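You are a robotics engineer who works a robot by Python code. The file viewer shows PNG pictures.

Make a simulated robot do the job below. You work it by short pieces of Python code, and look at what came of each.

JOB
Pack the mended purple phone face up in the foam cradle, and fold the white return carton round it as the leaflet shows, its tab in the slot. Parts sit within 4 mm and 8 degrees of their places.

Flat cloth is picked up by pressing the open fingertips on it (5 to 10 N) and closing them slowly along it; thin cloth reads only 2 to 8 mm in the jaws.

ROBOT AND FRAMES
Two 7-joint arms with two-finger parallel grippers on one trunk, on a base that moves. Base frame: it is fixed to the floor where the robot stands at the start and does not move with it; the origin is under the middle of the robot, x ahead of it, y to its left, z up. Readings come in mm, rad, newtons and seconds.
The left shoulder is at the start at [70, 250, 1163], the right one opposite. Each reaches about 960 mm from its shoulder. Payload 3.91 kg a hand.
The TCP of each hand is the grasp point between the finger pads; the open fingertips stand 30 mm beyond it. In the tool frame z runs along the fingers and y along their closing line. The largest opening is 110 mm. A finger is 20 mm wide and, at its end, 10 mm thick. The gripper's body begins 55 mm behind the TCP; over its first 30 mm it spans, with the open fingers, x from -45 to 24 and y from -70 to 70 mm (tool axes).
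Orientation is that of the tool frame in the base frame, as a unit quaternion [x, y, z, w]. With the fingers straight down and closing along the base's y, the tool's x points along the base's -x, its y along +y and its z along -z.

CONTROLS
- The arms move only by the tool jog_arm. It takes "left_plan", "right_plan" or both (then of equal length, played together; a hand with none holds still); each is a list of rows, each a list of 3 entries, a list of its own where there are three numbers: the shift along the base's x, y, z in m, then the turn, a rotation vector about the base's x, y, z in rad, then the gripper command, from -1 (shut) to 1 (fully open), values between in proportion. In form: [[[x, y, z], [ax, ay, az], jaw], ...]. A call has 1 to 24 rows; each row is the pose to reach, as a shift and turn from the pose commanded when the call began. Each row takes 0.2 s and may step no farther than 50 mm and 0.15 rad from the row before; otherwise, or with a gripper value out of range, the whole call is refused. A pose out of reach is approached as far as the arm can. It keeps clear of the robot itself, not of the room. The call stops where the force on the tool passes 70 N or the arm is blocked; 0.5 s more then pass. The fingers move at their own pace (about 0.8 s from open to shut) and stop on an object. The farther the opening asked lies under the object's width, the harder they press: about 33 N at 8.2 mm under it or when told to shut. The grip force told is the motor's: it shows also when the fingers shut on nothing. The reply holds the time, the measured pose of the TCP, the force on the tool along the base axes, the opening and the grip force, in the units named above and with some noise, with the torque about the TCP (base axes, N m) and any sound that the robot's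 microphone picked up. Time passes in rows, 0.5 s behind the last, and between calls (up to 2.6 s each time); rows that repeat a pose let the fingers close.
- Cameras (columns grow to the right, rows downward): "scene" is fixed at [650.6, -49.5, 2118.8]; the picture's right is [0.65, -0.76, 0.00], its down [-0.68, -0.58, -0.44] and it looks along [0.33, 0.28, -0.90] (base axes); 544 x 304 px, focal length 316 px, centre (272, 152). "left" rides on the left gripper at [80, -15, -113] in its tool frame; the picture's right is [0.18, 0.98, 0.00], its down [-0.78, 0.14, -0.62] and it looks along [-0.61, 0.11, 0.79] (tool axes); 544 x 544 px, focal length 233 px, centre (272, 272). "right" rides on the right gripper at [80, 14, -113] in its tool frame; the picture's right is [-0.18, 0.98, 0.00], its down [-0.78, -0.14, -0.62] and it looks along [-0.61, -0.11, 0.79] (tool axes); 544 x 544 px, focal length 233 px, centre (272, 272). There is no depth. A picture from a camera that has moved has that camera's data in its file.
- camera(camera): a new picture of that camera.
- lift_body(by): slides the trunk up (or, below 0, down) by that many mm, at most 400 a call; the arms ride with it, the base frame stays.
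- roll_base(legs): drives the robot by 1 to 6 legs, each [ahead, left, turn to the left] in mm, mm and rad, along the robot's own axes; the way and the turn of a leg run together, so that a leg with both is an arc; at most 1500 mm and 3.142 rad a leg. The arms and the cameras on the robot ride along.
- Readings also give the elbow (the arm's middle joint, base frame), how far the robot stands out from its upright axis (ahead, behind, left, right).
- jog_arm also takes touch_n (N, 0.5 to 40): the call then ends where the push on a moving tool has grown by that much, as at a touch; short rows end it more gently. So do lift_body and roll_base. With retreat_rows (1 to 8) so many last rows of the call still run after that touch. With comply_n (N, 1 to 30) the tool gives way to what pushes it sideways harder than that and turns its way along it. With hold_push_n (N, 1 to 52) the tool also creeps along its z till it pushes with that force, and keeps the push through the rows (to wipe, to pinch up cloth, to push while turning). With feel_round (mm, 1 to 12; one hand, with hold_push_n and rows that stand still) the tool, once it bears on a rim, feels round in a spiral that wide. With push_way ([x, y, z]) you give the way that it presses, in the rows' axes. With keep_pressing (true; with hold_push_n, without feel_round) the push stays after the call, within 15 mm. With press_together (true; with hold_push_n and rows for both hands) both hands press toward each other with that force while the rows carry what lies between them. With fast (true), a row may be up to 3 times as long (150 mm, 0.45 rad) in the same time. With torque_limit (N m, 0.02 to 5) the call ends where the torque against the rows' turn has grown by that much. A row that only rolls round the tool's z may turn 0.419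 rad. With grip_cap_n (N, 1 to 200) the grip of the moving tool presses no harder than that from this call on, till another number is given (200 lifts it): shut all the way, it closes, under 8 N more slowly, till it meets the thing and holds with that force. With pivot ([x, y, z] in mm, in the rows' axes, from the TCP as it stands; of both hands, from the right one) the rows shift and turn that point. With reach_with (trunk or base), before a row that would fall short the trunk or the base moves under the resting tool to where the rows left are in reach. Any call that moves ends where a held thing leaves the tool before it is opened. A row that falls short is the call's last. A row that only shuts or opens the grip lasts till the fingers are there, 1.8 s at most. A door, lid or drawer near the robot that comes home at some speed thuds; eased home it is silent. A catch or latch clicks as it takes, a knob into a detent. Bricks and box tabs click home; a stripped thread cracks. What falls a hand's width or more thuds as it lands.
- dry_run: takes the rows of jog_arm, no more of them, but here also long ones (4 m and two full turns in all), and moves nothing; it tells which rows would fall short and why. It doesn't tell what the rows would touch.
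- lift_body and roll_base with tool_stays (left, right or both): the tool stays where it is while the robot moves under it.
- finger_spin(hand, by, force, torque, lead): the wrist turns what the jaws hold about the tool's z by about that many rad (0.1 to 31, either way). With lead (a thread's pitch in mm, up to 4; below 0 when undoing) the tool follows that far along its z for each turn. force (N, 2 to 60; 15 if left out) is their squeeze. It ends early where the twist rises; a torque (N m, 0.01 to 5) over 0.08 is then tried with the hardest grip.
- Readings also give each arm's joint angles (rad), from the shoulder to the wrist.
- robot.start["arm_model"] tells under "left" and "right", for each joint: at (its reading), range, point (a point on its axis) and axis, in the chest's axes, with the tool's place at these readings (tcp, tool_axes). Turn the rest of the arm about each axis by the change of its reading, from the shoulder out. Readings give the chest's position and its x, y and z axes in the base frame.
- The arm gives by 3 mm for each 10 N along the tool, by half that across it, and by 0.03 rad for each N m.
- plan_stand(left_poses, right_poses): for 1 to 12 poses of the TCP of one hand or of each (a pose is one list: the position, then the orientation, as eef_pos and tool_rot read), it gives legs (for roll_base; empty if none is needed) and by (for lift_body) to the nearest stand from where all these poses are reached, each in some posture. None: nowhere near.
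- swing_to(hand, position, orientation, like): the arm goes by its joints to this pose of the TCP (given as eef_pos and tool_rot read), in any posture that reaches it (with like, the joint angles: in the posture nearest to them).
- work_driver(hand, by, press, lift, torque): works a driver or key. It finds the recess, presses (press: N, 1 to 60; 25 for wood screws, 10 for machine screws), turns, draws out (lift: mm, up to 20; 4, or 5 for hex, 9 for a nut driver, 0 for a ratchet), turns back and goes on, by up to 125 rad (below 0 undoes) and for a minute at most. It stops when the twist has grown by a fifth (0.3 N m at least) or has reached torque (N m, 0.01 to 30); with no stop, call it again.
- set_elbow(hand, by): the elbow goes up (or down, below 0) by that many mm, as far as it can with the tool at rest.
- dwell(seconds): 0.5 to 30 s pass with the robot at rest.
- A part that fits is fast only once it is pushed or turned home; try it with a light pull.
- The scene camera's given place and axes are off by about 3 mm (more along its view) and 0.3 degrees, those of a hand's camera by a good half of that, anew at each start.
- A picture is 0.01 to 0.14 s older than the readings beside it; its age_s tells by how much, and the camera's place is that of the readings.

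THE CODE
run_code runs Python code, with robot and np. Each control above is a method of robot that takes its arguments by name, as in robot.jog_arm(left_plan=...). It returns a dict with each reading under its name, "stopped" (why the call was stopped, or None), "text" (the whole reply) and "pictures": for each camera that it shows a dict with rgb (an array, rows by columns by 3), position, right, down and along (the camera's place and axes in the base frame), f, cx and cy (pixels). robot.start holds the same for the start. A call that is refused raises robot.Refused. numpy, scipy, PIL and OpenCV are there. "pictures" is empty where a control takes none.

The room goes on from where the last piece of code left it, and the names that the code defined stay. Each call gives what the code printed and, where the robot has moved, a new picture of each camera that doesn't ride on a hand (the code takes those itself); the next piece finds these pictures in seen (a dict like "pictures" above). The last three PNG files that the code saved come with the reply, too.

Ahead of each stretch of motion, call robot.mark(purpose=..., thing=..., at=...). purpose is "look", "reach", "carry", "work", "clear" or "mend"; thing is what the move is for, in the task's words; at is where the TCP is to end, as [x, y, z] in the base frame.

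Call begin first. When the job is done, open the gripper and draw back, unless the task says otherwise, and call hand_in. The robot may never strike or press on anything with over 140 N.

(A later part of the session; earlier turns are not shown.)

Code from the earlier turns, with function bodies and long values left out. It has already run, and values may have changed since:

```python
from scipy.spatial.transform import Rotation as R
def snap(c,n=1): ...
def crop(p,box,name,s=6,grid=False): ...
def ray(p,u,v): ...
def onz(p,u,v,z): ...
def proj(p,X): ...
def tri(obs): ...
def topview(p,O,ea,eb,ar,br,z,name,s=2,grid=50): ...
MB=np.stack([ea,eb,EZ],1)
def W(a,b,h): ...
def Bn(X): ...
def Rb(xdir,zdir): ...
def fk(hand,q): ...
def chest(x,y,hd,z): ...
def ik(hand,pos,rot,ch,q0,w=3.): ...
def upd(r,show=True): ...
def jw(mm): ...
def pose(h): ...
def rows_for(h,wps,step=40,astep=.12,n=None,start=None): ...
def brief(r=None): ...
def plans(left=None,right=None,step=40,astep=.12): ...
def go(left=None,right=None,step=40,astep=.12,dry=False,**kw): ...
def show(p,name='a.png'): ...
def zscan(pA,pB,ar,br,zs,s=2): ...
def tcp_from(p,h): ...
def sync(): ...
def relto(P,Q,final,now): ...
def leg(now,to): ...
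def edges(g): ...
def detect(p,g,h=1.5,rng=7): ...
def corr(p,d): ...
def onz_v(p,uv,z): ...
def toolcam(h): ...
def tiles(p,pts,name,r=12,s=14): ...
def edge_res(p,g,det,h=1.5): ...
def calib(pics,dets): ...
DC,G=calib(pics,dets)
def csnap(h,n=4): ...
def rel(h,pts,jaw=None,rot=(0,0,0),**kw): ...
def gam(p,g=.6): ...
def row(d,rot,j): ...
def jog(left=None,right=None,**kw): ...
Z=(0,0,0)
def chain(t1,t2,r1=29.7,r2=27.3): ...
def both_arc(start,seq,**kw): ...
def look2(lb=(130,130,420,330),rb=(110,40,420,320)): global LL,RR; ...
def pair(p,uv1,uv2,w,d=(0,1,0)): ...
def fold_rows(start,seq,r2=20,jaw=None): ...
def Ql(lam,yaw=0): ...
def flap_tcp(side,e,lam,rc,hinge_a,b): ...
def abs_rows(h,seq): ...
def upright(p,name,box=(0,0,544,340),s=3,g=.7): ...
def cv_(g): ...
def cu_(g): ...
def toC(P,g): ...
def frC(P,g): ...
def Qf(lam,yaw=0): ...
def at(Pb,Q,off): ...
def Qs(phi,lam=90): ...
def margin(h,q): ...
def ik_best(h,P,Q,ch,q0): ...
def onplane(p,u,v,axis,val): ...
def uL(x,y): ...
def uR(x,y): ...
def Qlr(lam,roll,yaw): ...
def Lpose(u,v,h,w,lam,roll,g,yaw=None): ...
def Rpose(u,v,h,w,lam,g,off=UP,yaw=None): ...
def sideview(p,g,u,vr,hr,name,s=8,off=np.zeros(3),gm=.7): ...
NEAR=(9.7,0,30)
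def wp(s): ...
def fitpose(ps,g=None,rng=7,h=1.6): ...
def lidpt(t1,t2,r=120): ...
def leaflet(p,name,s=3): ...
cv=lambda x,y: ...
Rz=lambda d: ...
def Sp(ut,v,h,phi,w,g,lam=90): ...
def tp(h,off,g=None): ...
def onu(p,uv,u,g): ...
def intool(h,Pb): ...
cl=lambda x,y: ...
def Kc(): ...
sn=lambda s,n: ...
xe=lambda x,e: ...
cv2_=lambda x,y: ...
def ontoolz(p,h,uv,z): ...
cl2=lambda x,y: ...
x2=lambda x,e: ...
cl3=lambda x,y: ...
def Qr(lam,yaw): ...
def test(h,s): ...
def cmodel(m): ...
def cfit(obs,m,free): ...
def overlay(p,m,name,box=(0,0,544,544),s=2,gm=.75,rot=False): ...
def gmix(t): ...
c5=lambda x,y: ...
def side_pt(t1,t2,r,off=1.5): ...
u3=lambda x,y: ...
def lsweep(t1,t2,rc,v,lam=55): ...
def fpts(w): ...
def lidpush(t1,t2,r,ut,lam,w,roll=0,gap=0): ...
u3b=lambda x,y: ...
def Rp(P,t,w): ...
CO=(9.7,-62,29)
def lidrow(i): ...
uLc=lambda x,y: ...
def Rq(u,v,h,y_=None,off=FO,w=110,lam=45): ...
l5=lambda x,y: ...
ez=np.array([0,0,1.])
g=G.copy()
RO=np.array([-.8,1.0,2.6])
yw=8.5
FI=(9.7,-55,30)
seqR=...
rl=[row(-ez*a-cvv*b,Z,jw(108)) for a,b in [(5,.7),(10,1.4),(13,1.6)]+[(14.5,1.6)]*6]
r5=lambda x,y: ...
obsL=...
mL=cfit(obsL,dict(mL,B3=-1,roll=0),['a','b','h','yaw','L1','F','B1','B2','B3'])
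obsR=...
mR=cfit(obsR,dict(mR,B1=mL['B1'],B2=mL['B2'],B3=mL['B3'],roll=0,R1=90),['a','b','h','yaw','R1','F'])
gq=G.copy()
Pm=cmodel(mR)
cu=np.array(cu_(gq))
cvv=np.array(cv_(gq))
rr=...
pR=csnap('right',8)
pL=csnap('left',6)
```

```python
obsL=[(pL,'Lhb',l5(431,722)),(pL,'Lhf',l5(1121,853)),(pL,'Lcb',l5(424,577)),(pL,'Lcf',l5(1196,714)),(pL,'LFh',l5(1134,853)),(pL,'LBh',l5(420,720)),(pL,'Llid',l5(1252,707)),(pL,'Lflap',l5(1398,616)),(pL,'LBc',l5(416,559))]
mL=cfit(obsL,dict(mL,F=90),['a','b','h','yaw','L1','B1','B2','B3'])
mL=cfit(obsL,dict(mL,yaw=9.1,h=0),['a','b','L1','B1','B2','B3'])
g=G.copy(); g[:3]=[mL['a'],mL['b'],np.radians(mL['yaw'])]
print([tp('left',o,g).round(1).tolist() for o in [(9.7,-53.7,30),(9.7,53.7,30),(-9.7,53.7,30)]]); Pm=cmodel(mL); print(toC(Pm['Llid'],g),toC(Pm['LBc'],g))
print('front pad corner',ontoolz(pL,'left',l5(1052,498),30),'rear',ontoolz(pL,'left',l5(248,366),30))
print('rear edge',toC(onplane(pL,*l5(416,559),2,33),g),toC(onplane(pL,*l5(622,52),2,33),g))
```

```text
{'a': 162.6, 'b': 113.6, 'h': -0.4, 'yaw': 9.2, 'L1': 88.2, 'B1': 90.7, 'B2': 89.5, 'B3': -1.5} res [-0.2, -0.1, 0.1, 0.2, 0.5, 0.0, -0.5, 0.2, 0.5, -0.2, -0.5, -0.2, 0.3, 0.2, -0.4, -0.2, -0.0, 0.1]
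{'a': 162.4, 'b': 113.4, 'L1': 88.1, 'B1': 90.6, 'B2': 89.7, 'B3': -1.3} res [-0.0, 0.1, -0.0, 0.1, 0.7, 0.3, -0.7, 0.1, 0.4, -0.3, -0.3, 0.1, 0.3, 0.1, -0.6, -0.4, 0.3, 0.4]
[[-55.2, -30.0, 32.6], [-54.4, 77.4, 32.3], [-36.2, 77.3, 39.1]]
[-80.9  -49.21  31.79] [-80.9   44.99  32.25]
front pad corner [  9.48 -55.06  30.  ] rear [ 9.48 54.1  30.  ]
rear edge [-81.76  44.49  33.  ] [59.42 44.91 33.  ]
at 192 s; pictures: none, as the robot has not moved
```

```python
cu=np.array(cu_(g)); cvv=np.array(cv_(g))
pth=[(-.5,1.7),(-7,2.2),(-16,2.2),(-24,2),(-28,.5),(-28.4,-2.5),(-28.4,-6),(-28.6,-10),(-29,-14),(-29.3,-18),(-29.5,-21.5),(-29.5,-24.3),(-29.5,-26),(-29.5,-26),(-29.5,-26),(-29.5,-26)]
rl=[row(cvv*a+ez*b,(0,0,np.radians(.5)),jw(108)) for a,b in pth]
robot.mark(purpose='work',thing="carton's lid flap",at=(pose('left')[0]+MB@(cvv*-29.5+ez*-28)).tolist())
r=jog(rl)
pR=csnap('right',8); pL=csnap('left',6); sync(); print([tp('left',o,g).round(1).tolist() for o in [(9.7,-55,30),(9.7,54,30)]],tp('right',NEAR,g)-RO)
upright(pR,'a.png',(110,30,410,280),5); upright(pL,'b.png',(100,110,400,310),5); print(r['text'])
```

```text
t 195.0 stopped: None
left B [105.43 105.78  58.5 ] x [-0.917, -0.167, -0.361] z [0.367, -0.004, -0.93] F [-3.85 10.81 55.  ] w 106.7 gf 0.0 q [ 0.93  0.74 -1.12  1.98  1.3  -1.4  -0.29]
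right B [261.88 128.74  35.1 ] x [-0.692, -0.132, 0.71] z [-0.702, -0.105, -0.704] F [-0.43 -2.99  1.7 ] w 92.3 gf 19.6 q [ 1.06  0.67 -1.41  1.74 -1.39  0.92 -0.94]
left_mean force : [0.73, 11.76, 55.68]
right_mean force : [-2.24, -2.31, 2.28]
left joints allow a turn about the tool's z of : [2.793, -3.665]
[[-55.4, -57.1, 29.6], [-54.9, 51.6, 22.5]] [74.49 -0.44 18.34]
time_s: 195.0
left_eef_pos: [631.1, 443.2, 858.5]
left_tool_rot: [0.141, 0.972, -0.059, 0.177]
left_wrist_force: [1.3, 11.4, 55.0]
left_mean force: [0.73, 11.76, 55.68]
left_torque: [-2.65, 0.82, -0.09]
left_grip_width: 106.7
left_gripper_force: 0.0
left_joint angles: [0.925, 0.737, -1.122, 1.977, 1.302, -1.395, -0.293]
left_elbow: [202.2, 454.8, 985.8]
right_eef_pos: [781.7, 395.0, 835.1]
right_tool_rot: [0.128, 0.914, 0.064, -0.379]
right_wrist_force: [-1.7, -2.5, 1.7]
right_mean force: [-2.24, -2.31, 2.28]
right_torque: [0.44, -0.07, 0.37]
right_grip_width: 92.3
right_gripper_force: 19.6
right_joint angles: [1.065, 0.668, -1.405, 1.74, -1.386, 0.915, -0.939]
right_elbow: [1097.7, 37.9, 1004.6]
left joints allow a turn about the tool's z of: [2.793, -3.665]
trunk travel left (down, up): [-599.0, 341.0]
robot x, y, heading: [506.1, -66.2, 1.104]
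stands out: [616.0, 290.0, 586.0, 559.0]
chest position: [506.8, -62.2, 1163.1]
chest axes: [[0.4525, 0.8918, -0.0007], [-0.8918, 0.4525, 0.0001], [0.0005, 0.0006, 1.0]]
at 195 s; pictures: scene, a.png, b.png
```

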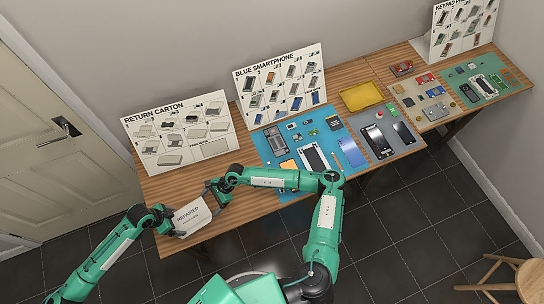

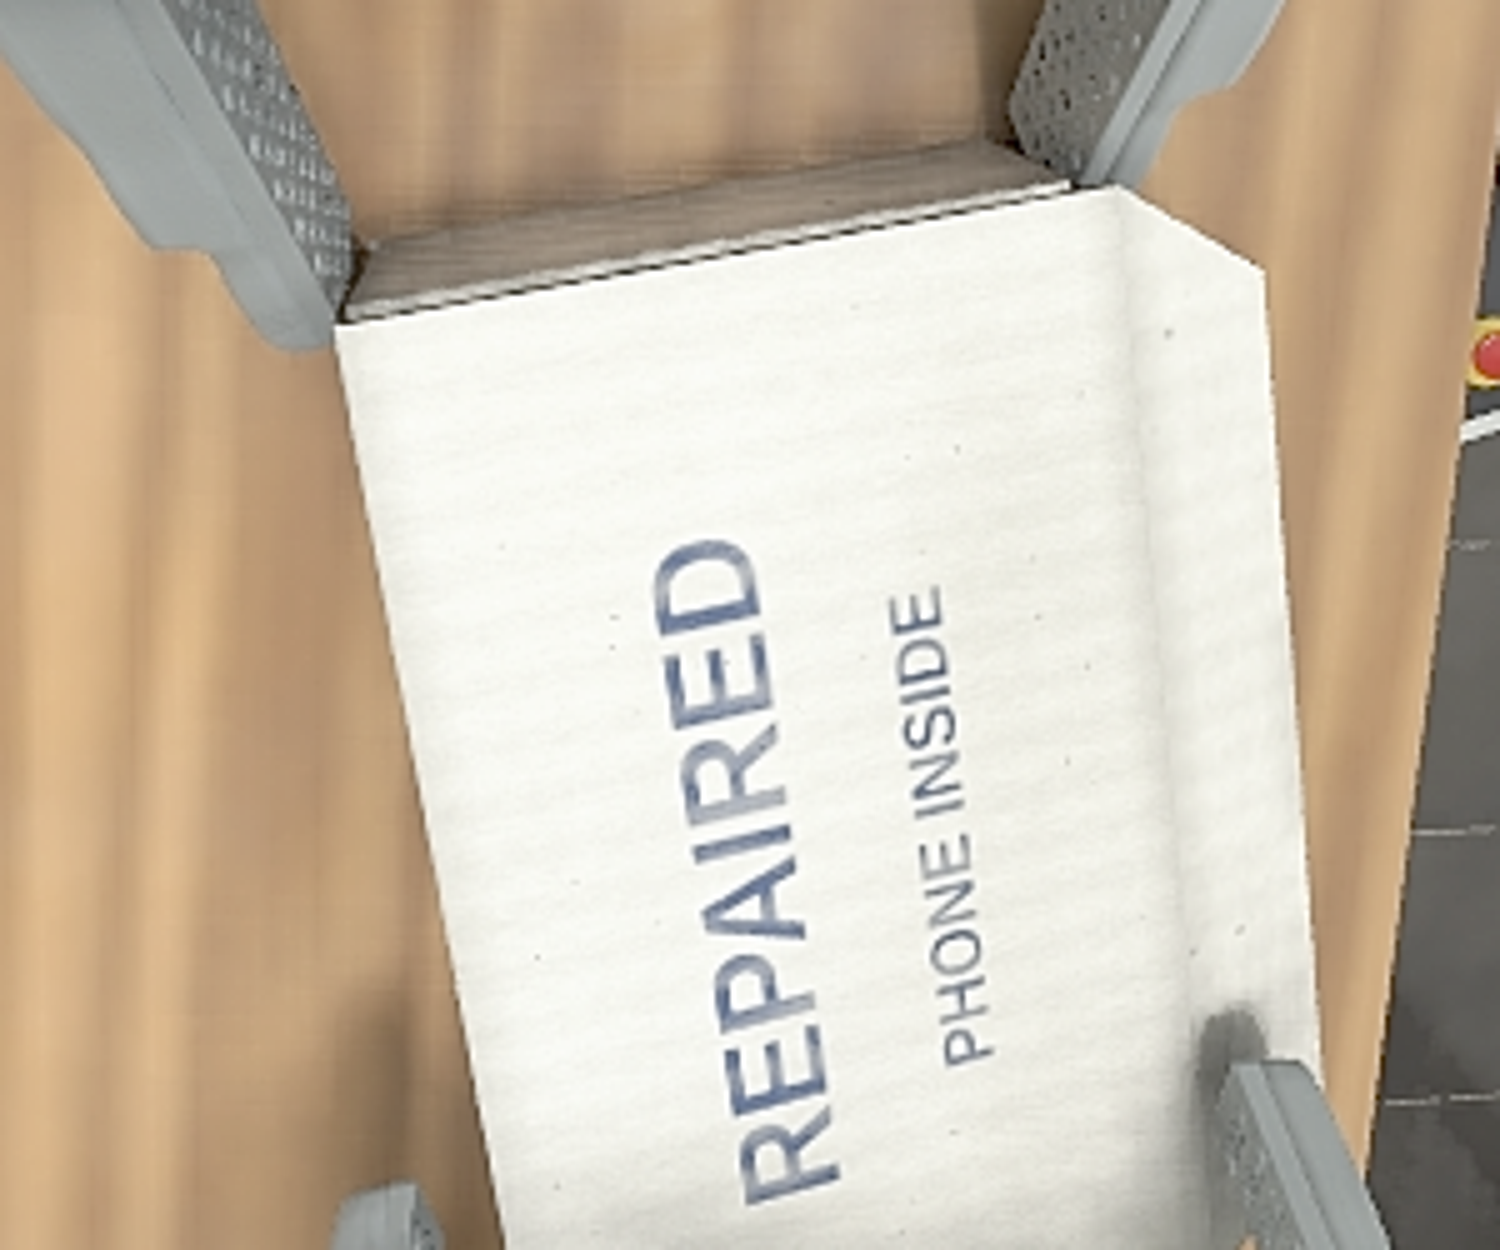

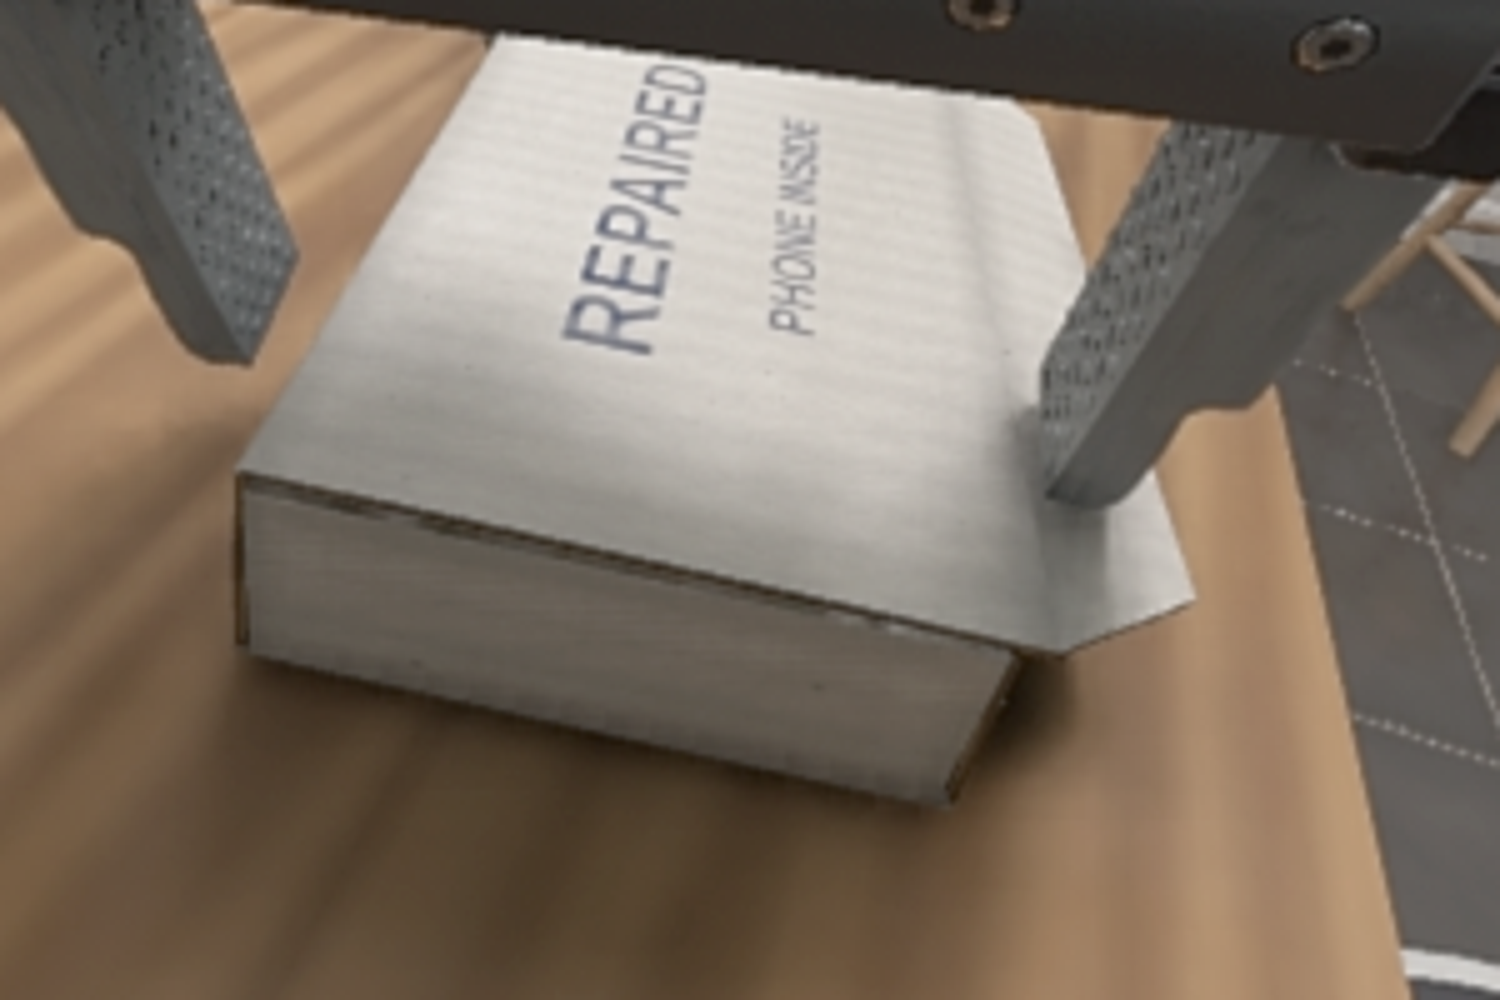

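```python
obsL=[(pL,'Lhb',l5(251,648)),(pL,'Lhf',l5(938,803)),(pL,'Lcb',l5(246,490)),(pL,'Lcf',l5(1008,660)),(pL,'LFh',l5(951,803)),(pL,'LBh',l5(242,646)),(pL,'Llid',l5(1063,655)),(pL,'Lflap',l5(1196,600)),(pL,'LBc',l5(238,471)),(pL,'Rflap',l5(1036,122))]
mL2=cfit(obsL,dict(mL,F=90),['a','b','h','yaw','pitch','roll','L1','B1','B2','B3'])
g2=G.copy(); g2[:3]=[mL2['a'],mL2['b'],np.radians(mL2['yaw'])]
print([tp('left',o,g2).round(1).tolist() for o in [(9.7,-54.4,30),(9.7,53.7,30)]]); Pm=cmodel(mL2); print(toC(Pm['Llid'],g2),toC(Pm['Lflap'],g2),toC(Pm['LBc'],g2))
obsR=[(pR,'Rcf',r5(1067,181)),(pR,'Rcb',r5(348,305)),(pR,'RBc',r5(336,325)),(pR,'Rlid',r5(1115,184)),(pR,'Rflap',r5(1264,270)),(pR,'RBh',r5(364,248)),(pR,'Rhb',r5(376,246))]
mR2=cfit(obsR,dict(mL2,R1=87),['a','b','h','yaw','R1','B3'])
gq=G.copy(); gq[:3]=[mR2['a'],mR2['b'],np.radians(mR2['yaw'])]
print([ (tp('right',o,gq)-[0,0,mR2['h']]).round(1).tolist() for o in [(9.7,-46.5,30),(9.7,46.1,30),(9.7,-46.5,2)]])
overlay(pL,mL2,'a.png',(130,130,260,260),10,rot=True); upright(pR,'b.png',(140,205,220,275),16)
```

```text
{'a': 162.4, 'b': 110.6, 'h': -1.7, 'yaw': 10.5, 'pitch': 1.5, 'roll': 0.2, 'L1': 88.1, 'B1': 90.4, 'B2': 89.9, 'B3': 10.2} res [-0.4, -0.2, 0.4, 0.2, 0.4, -0.0, -1.0, 0.4, 0.9, -0.3, -0.2, -0.2, 0.3, 0.3, -0.3, -0.3, -0.0, 0.1, -0.1, 0.0]
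[[-56.2, -52.4, 29.5], [-53.1, 55.4, 22.5]]
[-80.79 -49.94  30.13] [-64.91 -70.78  25.64] [-80.79  44.21  33.1 ]
{'a': 162.5, 'b': 113.0, 'h': 0.9, 'yaw': 10.5, 'R1': 87.4, 'B3': 8.9} res [-0.2, 0.3, 0.9, -0.4, 0.5, -0.1, 0.3, -0.3, 0.0, -0.1, -1.2, 0.4, -0.6, 0.3]
[[73.0, -47.3, 19.2], [74.3, 45.3, 20.8], [92.9, -47.9, 38.9]]
at 195 s; pictures: a.png, b.png
```

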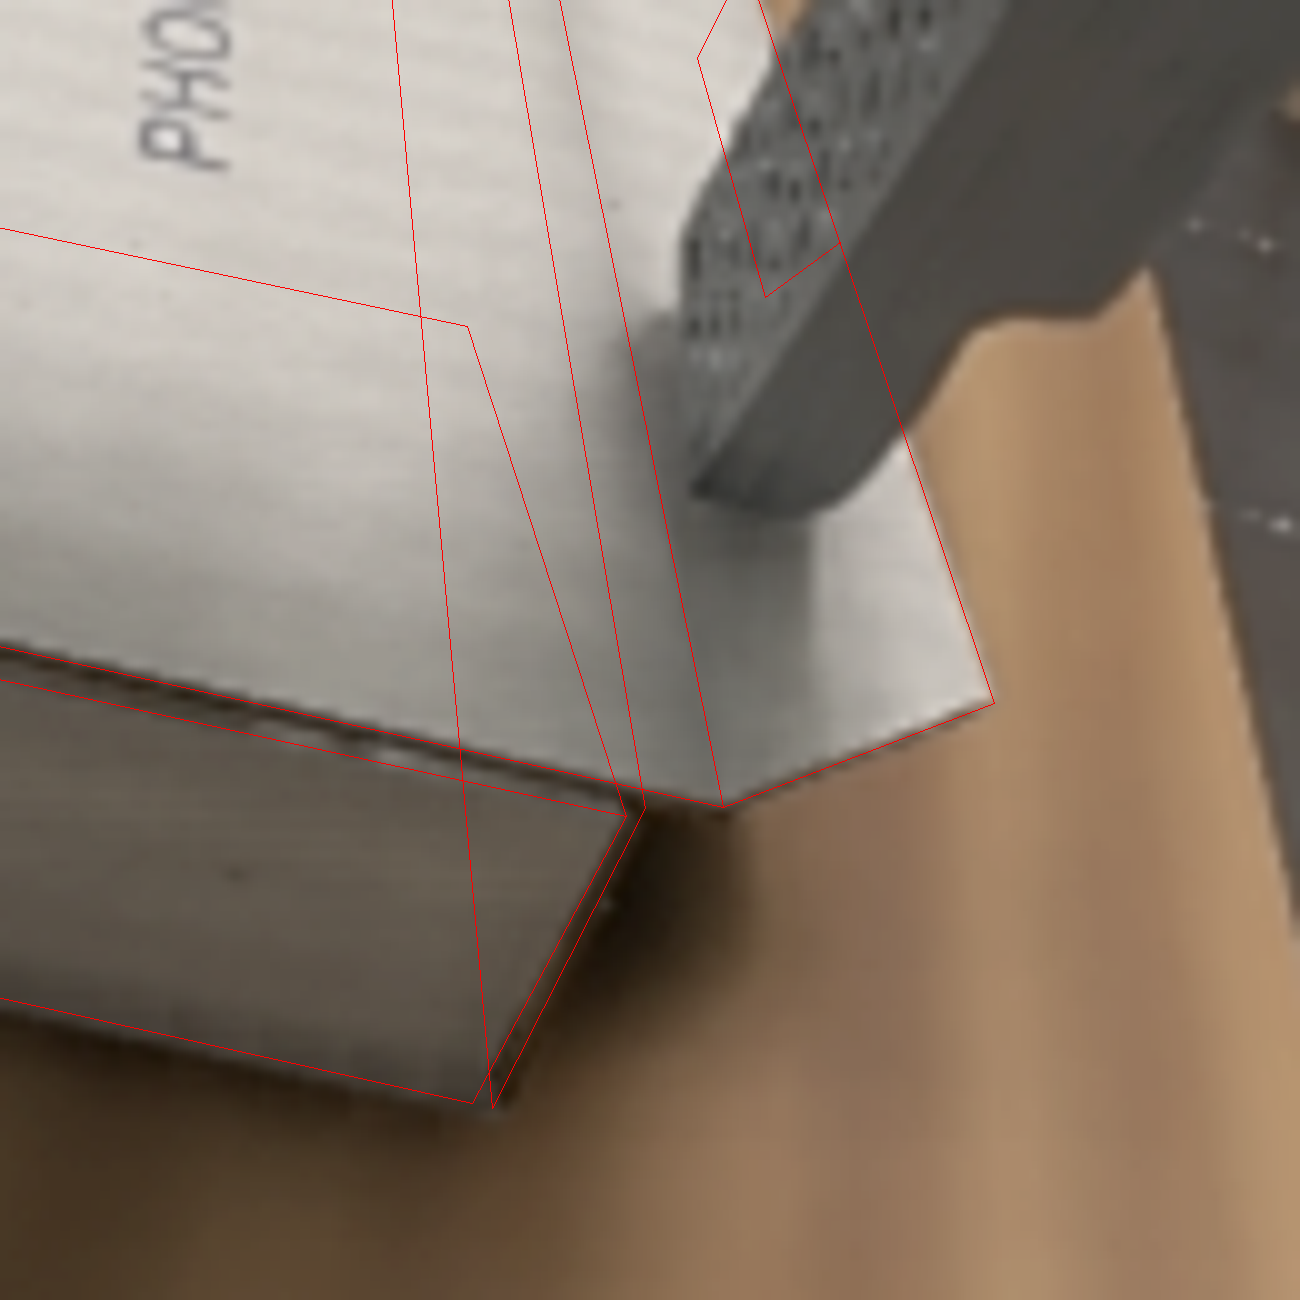

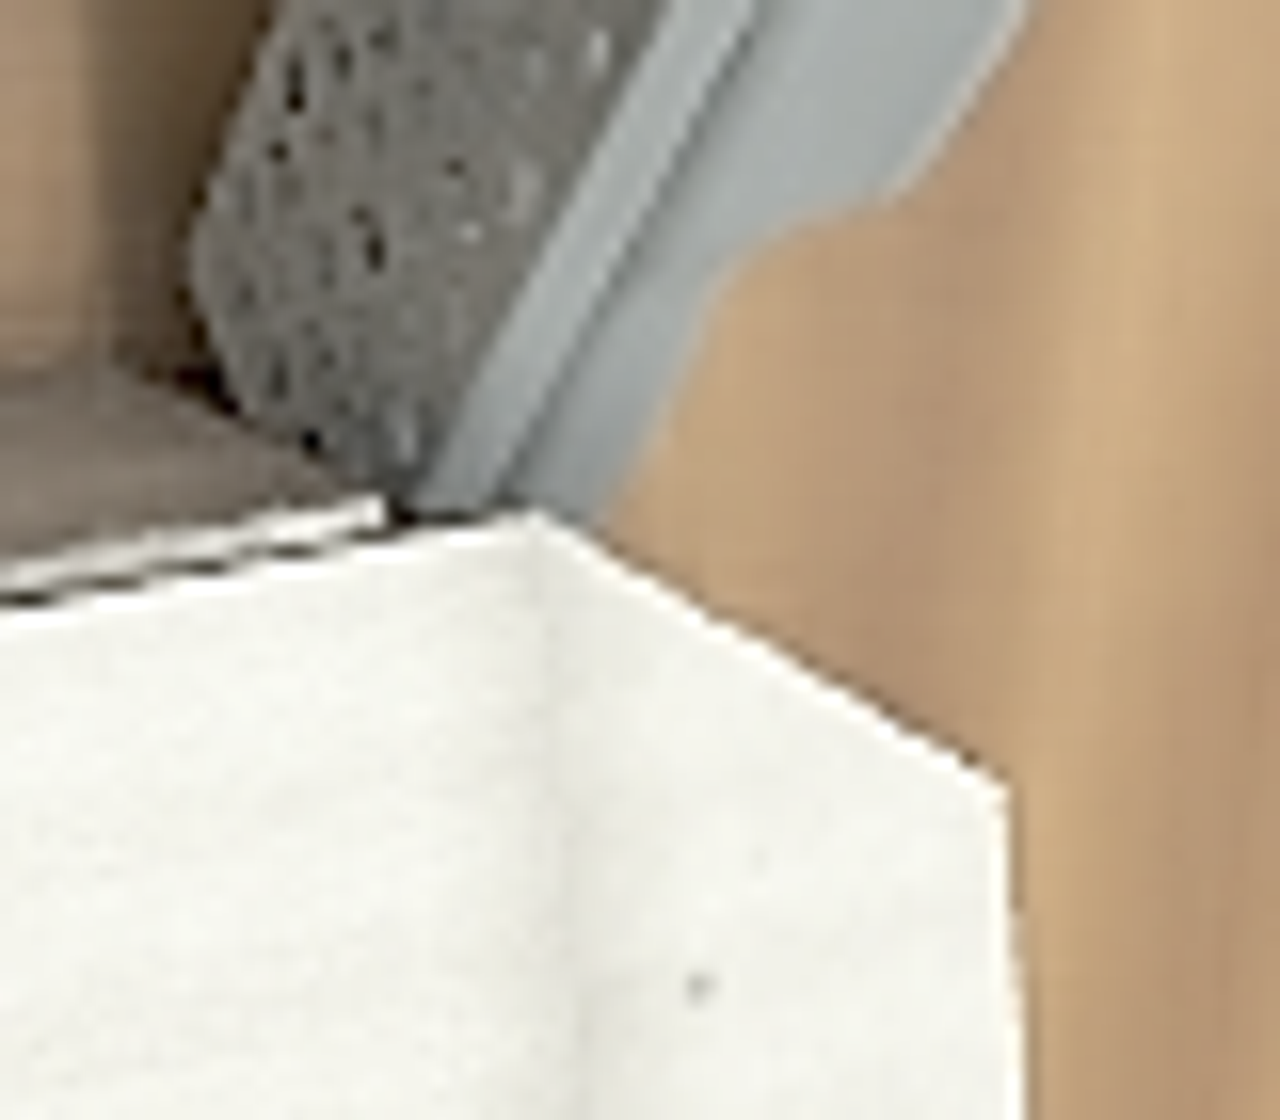

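```python
def lrow(dv_,dh,roll,w=108):
    """shift of the front pad's corner, and roll about it"""
    arm=cvv*-54.5+ez*-31.5; rv=cu*np.radians(roll)
    return row(cvv*dv_+ez*dh+arm-R.from_rotvec(rv).apply(arm),rv,jw(w))
rl=[lrow(1,8,0),lrow(2,16,0),lrow(2.5,23,0),lrow(2.5,28,.5),lrow(1,30,2.5),lrow(-2,30,4.5),lrow(-4,30,5)]
robot.mark(purpose='mend',thing="carton's lid flap",at=(pose('left')[0]+MB@(cvv*-7+ez*12)).tolist())
r=jog(rl)
pR=csnap('right',8); pL=csnap('left',6); sync(); print([tp('left',o,g).round(1).tolist() for o in [(9.7,-55,30),(9.7,54,30)]],tp('right',NEAR,g)-RO)
upright(pR,'a.png',(110,30,410,280),5); upright(pL,'b.png',(100,110,400,310),5)
```

```text
t 196.8 stopped: None
left B [108.52  95.15  69.4 ] x [-0.932, -0.121, -0.343] z [0.326, 0.136, -0.935] F [-1.52 -0.3   1.5 ] w 108.0 gf 0.0 q [ 0.93  0.76 -1.14  2.1   1.13 -1.39 -0.21]
right B [261.68 130.75  32.9 ] x [-0.695, -0.118, 0.709] z [-0.7, -0.114, -0.705] F [ 1.47 -0.5   0.  ] w 92.3 gf 20.2 q [ 1.07  0.67 -1.41  1.74 -1.38  0.92 -0.93]
left joints allow a turn about the tool's z of : [2.967, -3.665]
[[-54.6, -62.2, 33.3], [-55.2, 46.4, 43.0]] [75.33  0.62 18.55]
at 197 s; pictures: scene, a.png, b.png
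```

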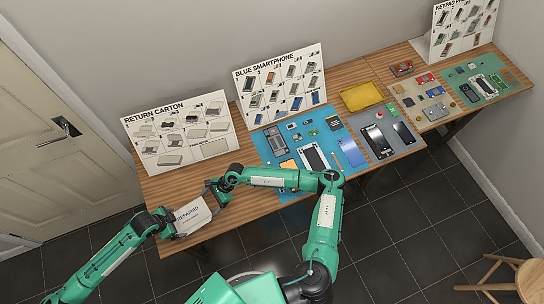

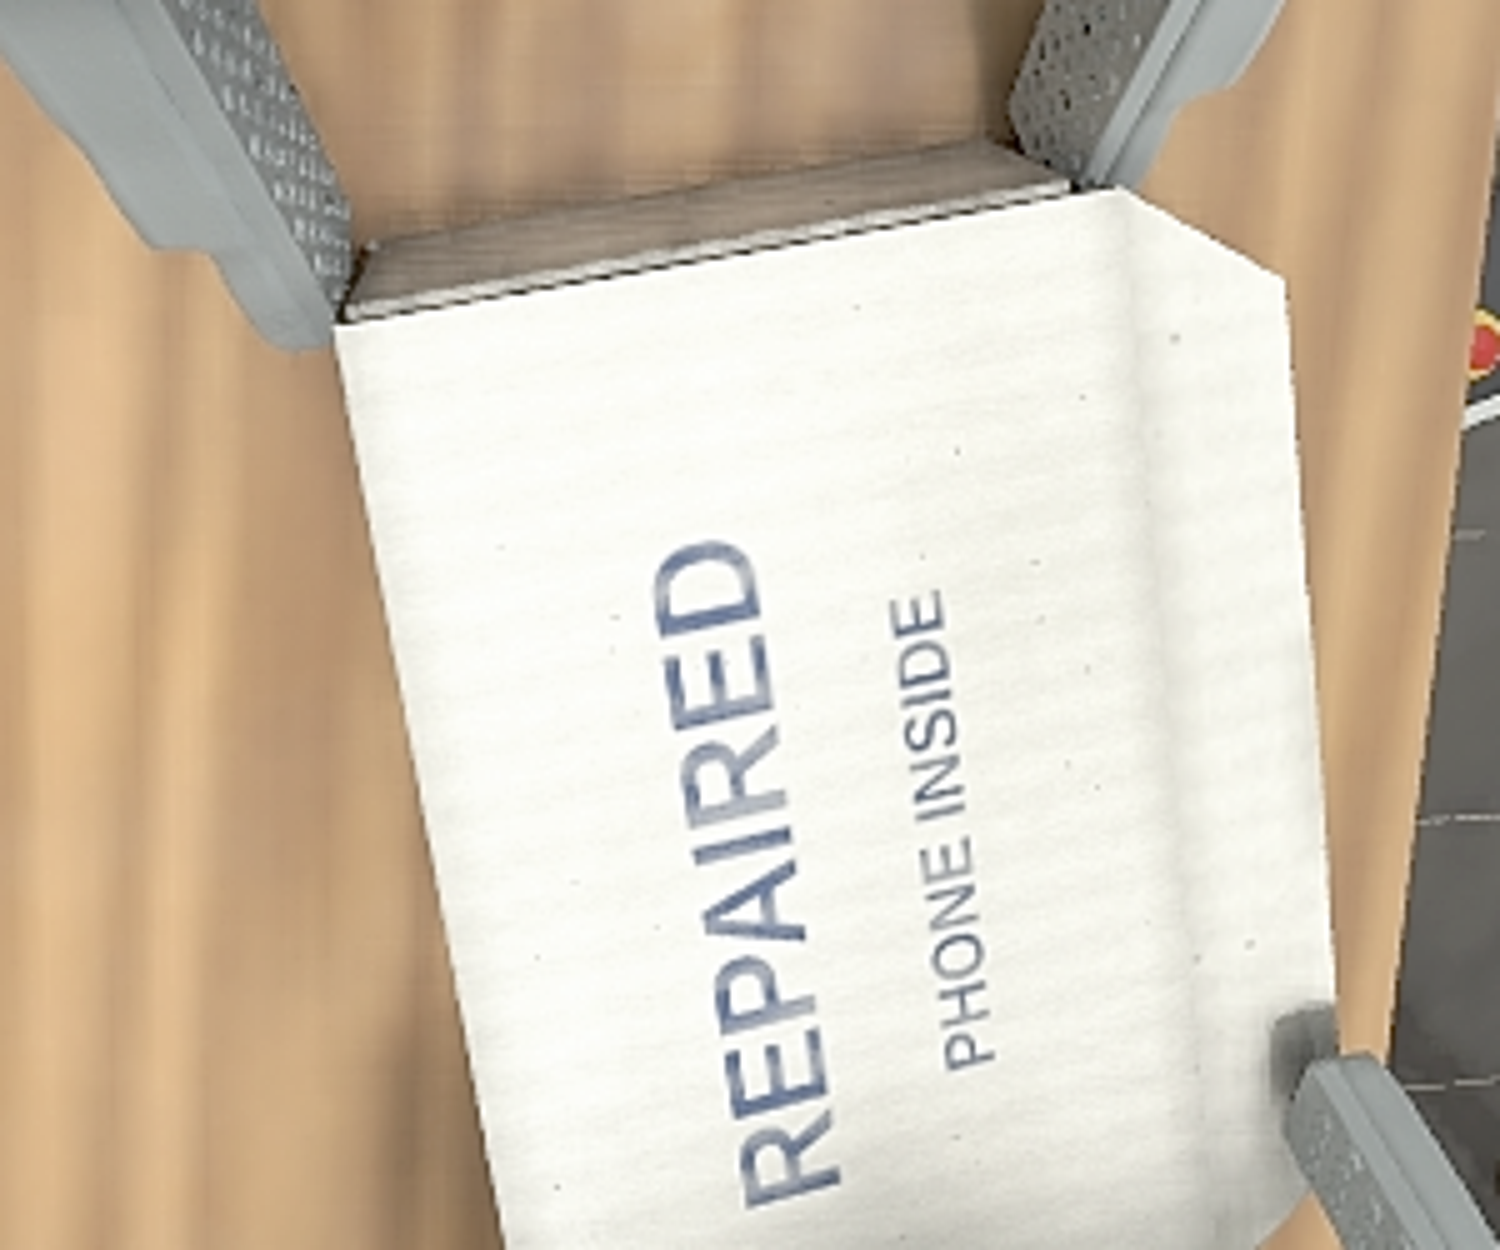

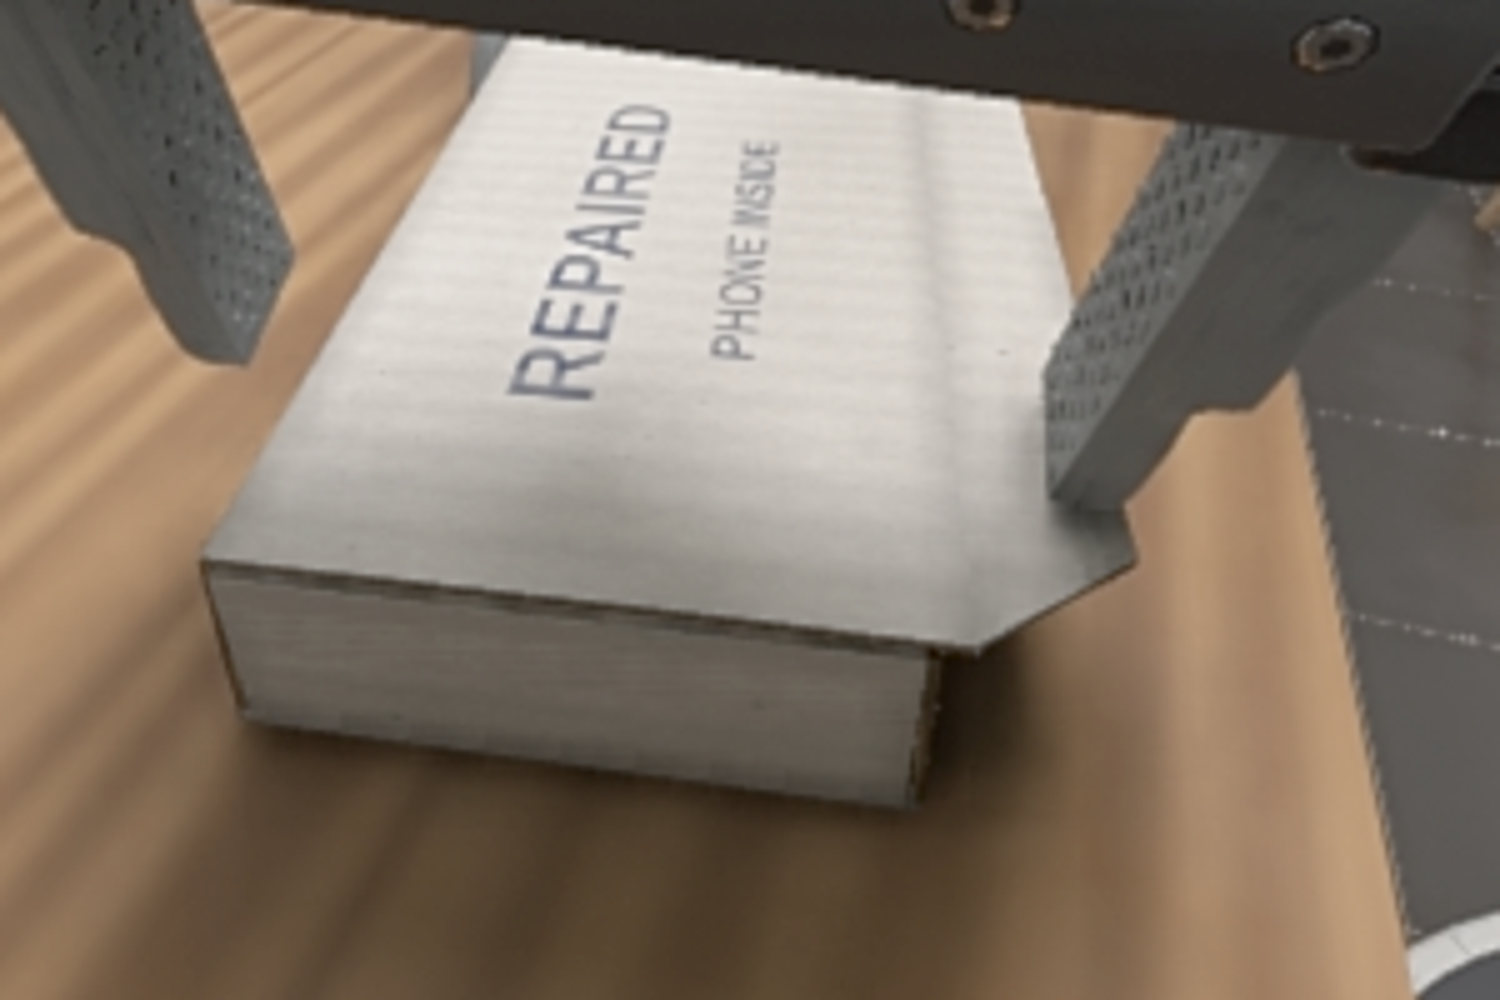

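```python
obsL=[(pL,'Lhb',l5(254,716)),(pL,'Lhf',l5(901,805)),(pL,'Lcb',l5(210,574)),(pL,'Lcf',l5(926,658)),(pL,'LFh',l5(914,805)),(pL,'LBh',l5(245,714)),(pL,'Llid',l5(978,649)),(pL,'Lflap',l5(1138,563)),(pL,'LBc',l5(203,562))]
mL=cfit(obsL,dict(mL,F=90,pitch=0,roll=0),['a','b','h','yaw','L1','B1','B2','B3'])
g=G.copy(); g[:3]=[mL['a'],mL['b'],np.radians(mL['yaw'])]
print([tp('left',o,g).round(1).tolist() for o in [(9.7,-55,30),(9.7,54.1,30),(-9.7,54.1,30)]]); Pm=cmodel(mL); print(toC(Pm['Llid'],g),toC(Pm['Lflap'],g),toC(Pm['LBc'],g))
print(toC(onplane(pL,*l5(1052,498),2,33.3),g),toC(onplane(pL,*l5(510,40),2,33),g),toC(onplane(pL,*l5(1019,102),2,32),g))
```

```text
{'a': 164.3, 'b': 113.2, 'h': 0.3, 'yaw': 9.9, 'L1': 89.0, 'B1': 91.0, 'B2': 88.9, 'B3': 3.0} res [-0.5, -0.3, -0.1, 0.3, 0.4, -0.1, 0.2, 0.2, 0.4, 0.0, -0.6, -0.4, 0.5, 0.2, -0.8, -0.3, 0.3, 0.3]
[[-57.4, -60.8, 33.3], [-56.3, 47.9, 43.0], [-38.1, 47.1, 49.7]]
[-80.9  -49.47  32.54] [-65.   -70.74  31.44] [-80.9   44.73  32.5 ]
[-57.06 -60.9   33.3 ] [78.04 45.99 33.  ] [ 59.22 -70.05  32.  ]
at 197 s; pictures: none, as the robot has not moved
```

```python
cu=np.array(cu_(g)); cvv=np.array(cv_(g))
def lrow(dv_,dh,roll,w=108):
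    arm=tp('left',(9.7,-55,30))-tp('left',(0,0,0)); rv=cu*np.radians(roll)
    return row(cvv*dv_+ez*dh+arm-R.from_rotvec(rv).apply(arm),rv,jw(w))
rl=[lrow(*a) for a in [(-2.5,-.3,1),(-3.2,-2.5,1.8),(-2.6,-5.3,2),(-1.3,-8,2),(.4,-10.5,1.5),(.4,-10.5,1.5),(.4,-10.5,1.5)]]
robot.mark(purpose='work',thing="carton's lid flap",at=(pose('left')[0]+np.array(rl[-1][0])*1000).tolist())
r=jog(rl,touch_n=14)
pR=csnap('right',8); pL=csnap('left',6); sync(); print([tp('left',o,g).round(1).tolist() for o in [(9.7,-55,30),(9.7,54,30)]],tp('right',NEAR,g)-RO)
upright(pR,'a.png',(110,30,410,280),5); upright(pL,'b.png',(100,110,400,310),5)
```

```text
t 198.4 stopped: None
left B [109.62  92.91  63.1 ] x [-0.934, -0.108, -0.341] z [0.324, 0.152, -0.934] F [-0.03 -4.25  7.6 ] w 108.1 gf 1.1 q [ 0.93  0.76 -1.17  2.11  1.11 -1.37 -0.21]
right B [261.99 130.8   32.9 ] x [-0.697, -0.112, 0.709] z [-0.7, -0.107, -0.706] F [2.24 0.43 1.2 ] w 92.3 gf 19.5 q [ 1.07  0.67 -1.41  1.74 -1.39  0.92 -0.92]
left_mean force : [-2.27, -3.27, 7.56]
right_mean force : [1.09, 0.35, 0.49]
left joints allow a turn about the tool's z of : [2.967, -3.665]
[[-57.4, -63.0, 25.3], [-55.4, 45.3, 36.7]] [73.83  0.27 18.5 ]
at 198 s; pictures: scene, a.png, b.png
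```

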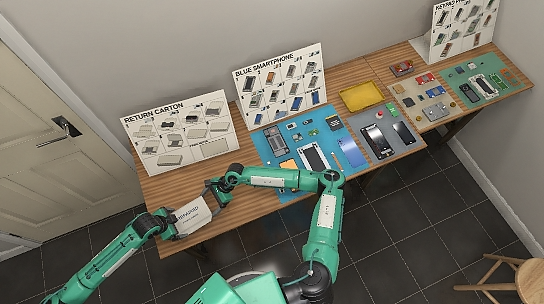

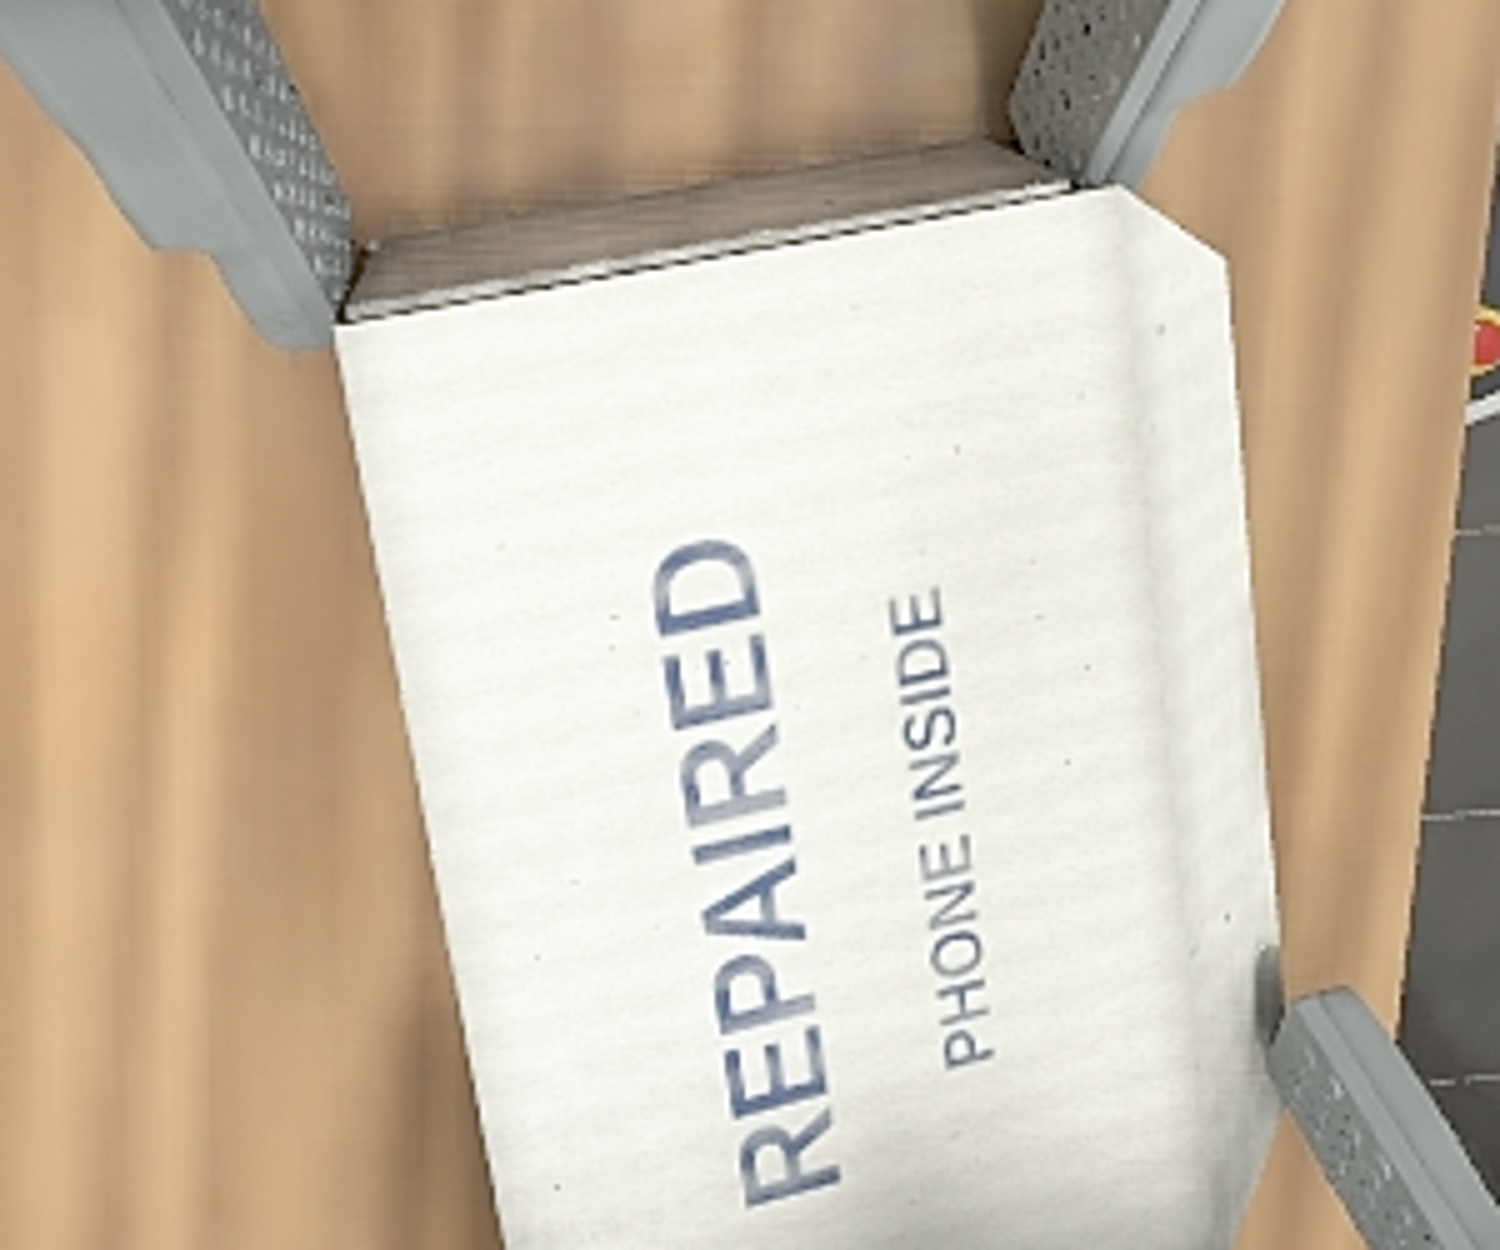

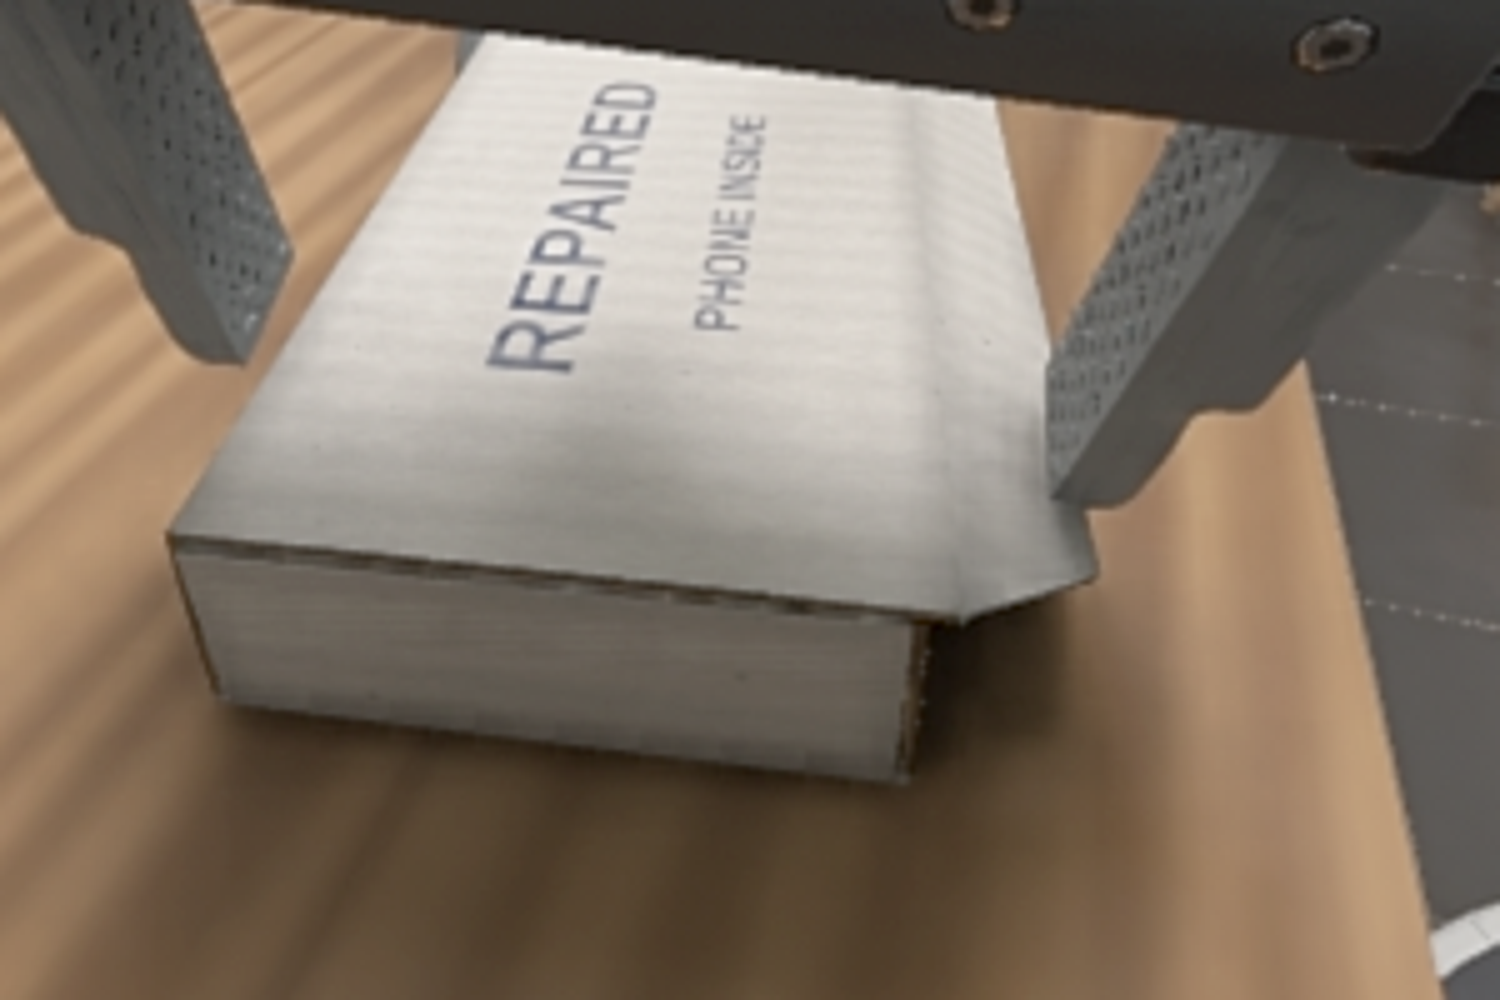

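```python
obsL=[(pL,'Lhb',l5(228,696)),(pL,'Lhf',l5(891,783)),(pL,'Lcb',l5(177,547)),(pL,'Lcf',l5(912,629)),(pL,'LFh',l5(904,783)),(pL,'LBh',l5(218,694)),(pL,'Llid',l5(965,620)),(pL,'Lflap',l5(1098,577)),(pL,'LBc',l5(170,535))]
mL=cfit(obsL,mL,['a','b','h','yaw','L1','B1','B2','B3'])
rl=[lrow(*a) for a in [(.9,-2,.8),(1.8,-4,1.5),(2.7,-5.6,2),(2.7,-5.6,2),(2.7,-5.6,2)]]
r=jog(rl,touch_n=14)
pR=csnap('right',8); pL=csnap('left',6); sync(); print([tp('left',o,g).round(1).tolist() for o in [(9.7,-55,30),(9.7,54,30)]],tp('right',NEAR,g)-RO)
upright(pR,'a.png',(110,30,410,280),5); upright(pL,'b.png',(100,110,400,310),5)
```

```text
{'a': 163.4, 'b': 112.0, 'h': -0.1, 'yaw': 9.0, 'L1': 89.0, 'B1': 91.1, 'B2': 88.7, 'B3': 29.5} res [-0.6, -0.2, -0.1, 0.2, 0.5, -0.2, 0.4, 0.5, 0.3, -0.1, -0.8, -0.4, 0.4, 0.8, -0.8, -1.0, 0.5, 0.2]
t 199.6 stopped: None
left B [108.74  94.48  59.7 ] x [-0.934, -0.102, -0.342] z [0.32, 0.182, -0.93] F [ 0.12 -1.61  8.7 ] w 107.9 gf 0.6 q [ 0.92  0.76 -1.18  2.12  1.06 -1.36 -0.2 ]
right B [261.95 130.89  32.9 ] x [-0.697, -0.112, 0.708] z [-0.7, -0.109, -0.706] F [0.85 0.53 0.4 ] w 92.3 gf 20.0 q [ 1.07  0.67 -1.41  1.74 -1.39  0.92 -0.92]
left_mean force : [-0.36, -2.42, 8.17]
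right_mean force : [0.84, 0.46, 0.92]
left joints allow a turn about the tool's z of : [2.967, -3.84]
[[-56.8, -61.1, 21.1], [-55.3, 46.8, 36.1]] [73.81  0.36 18.5 ]
at 200 s; pictures: scene, a.png, b.png
```

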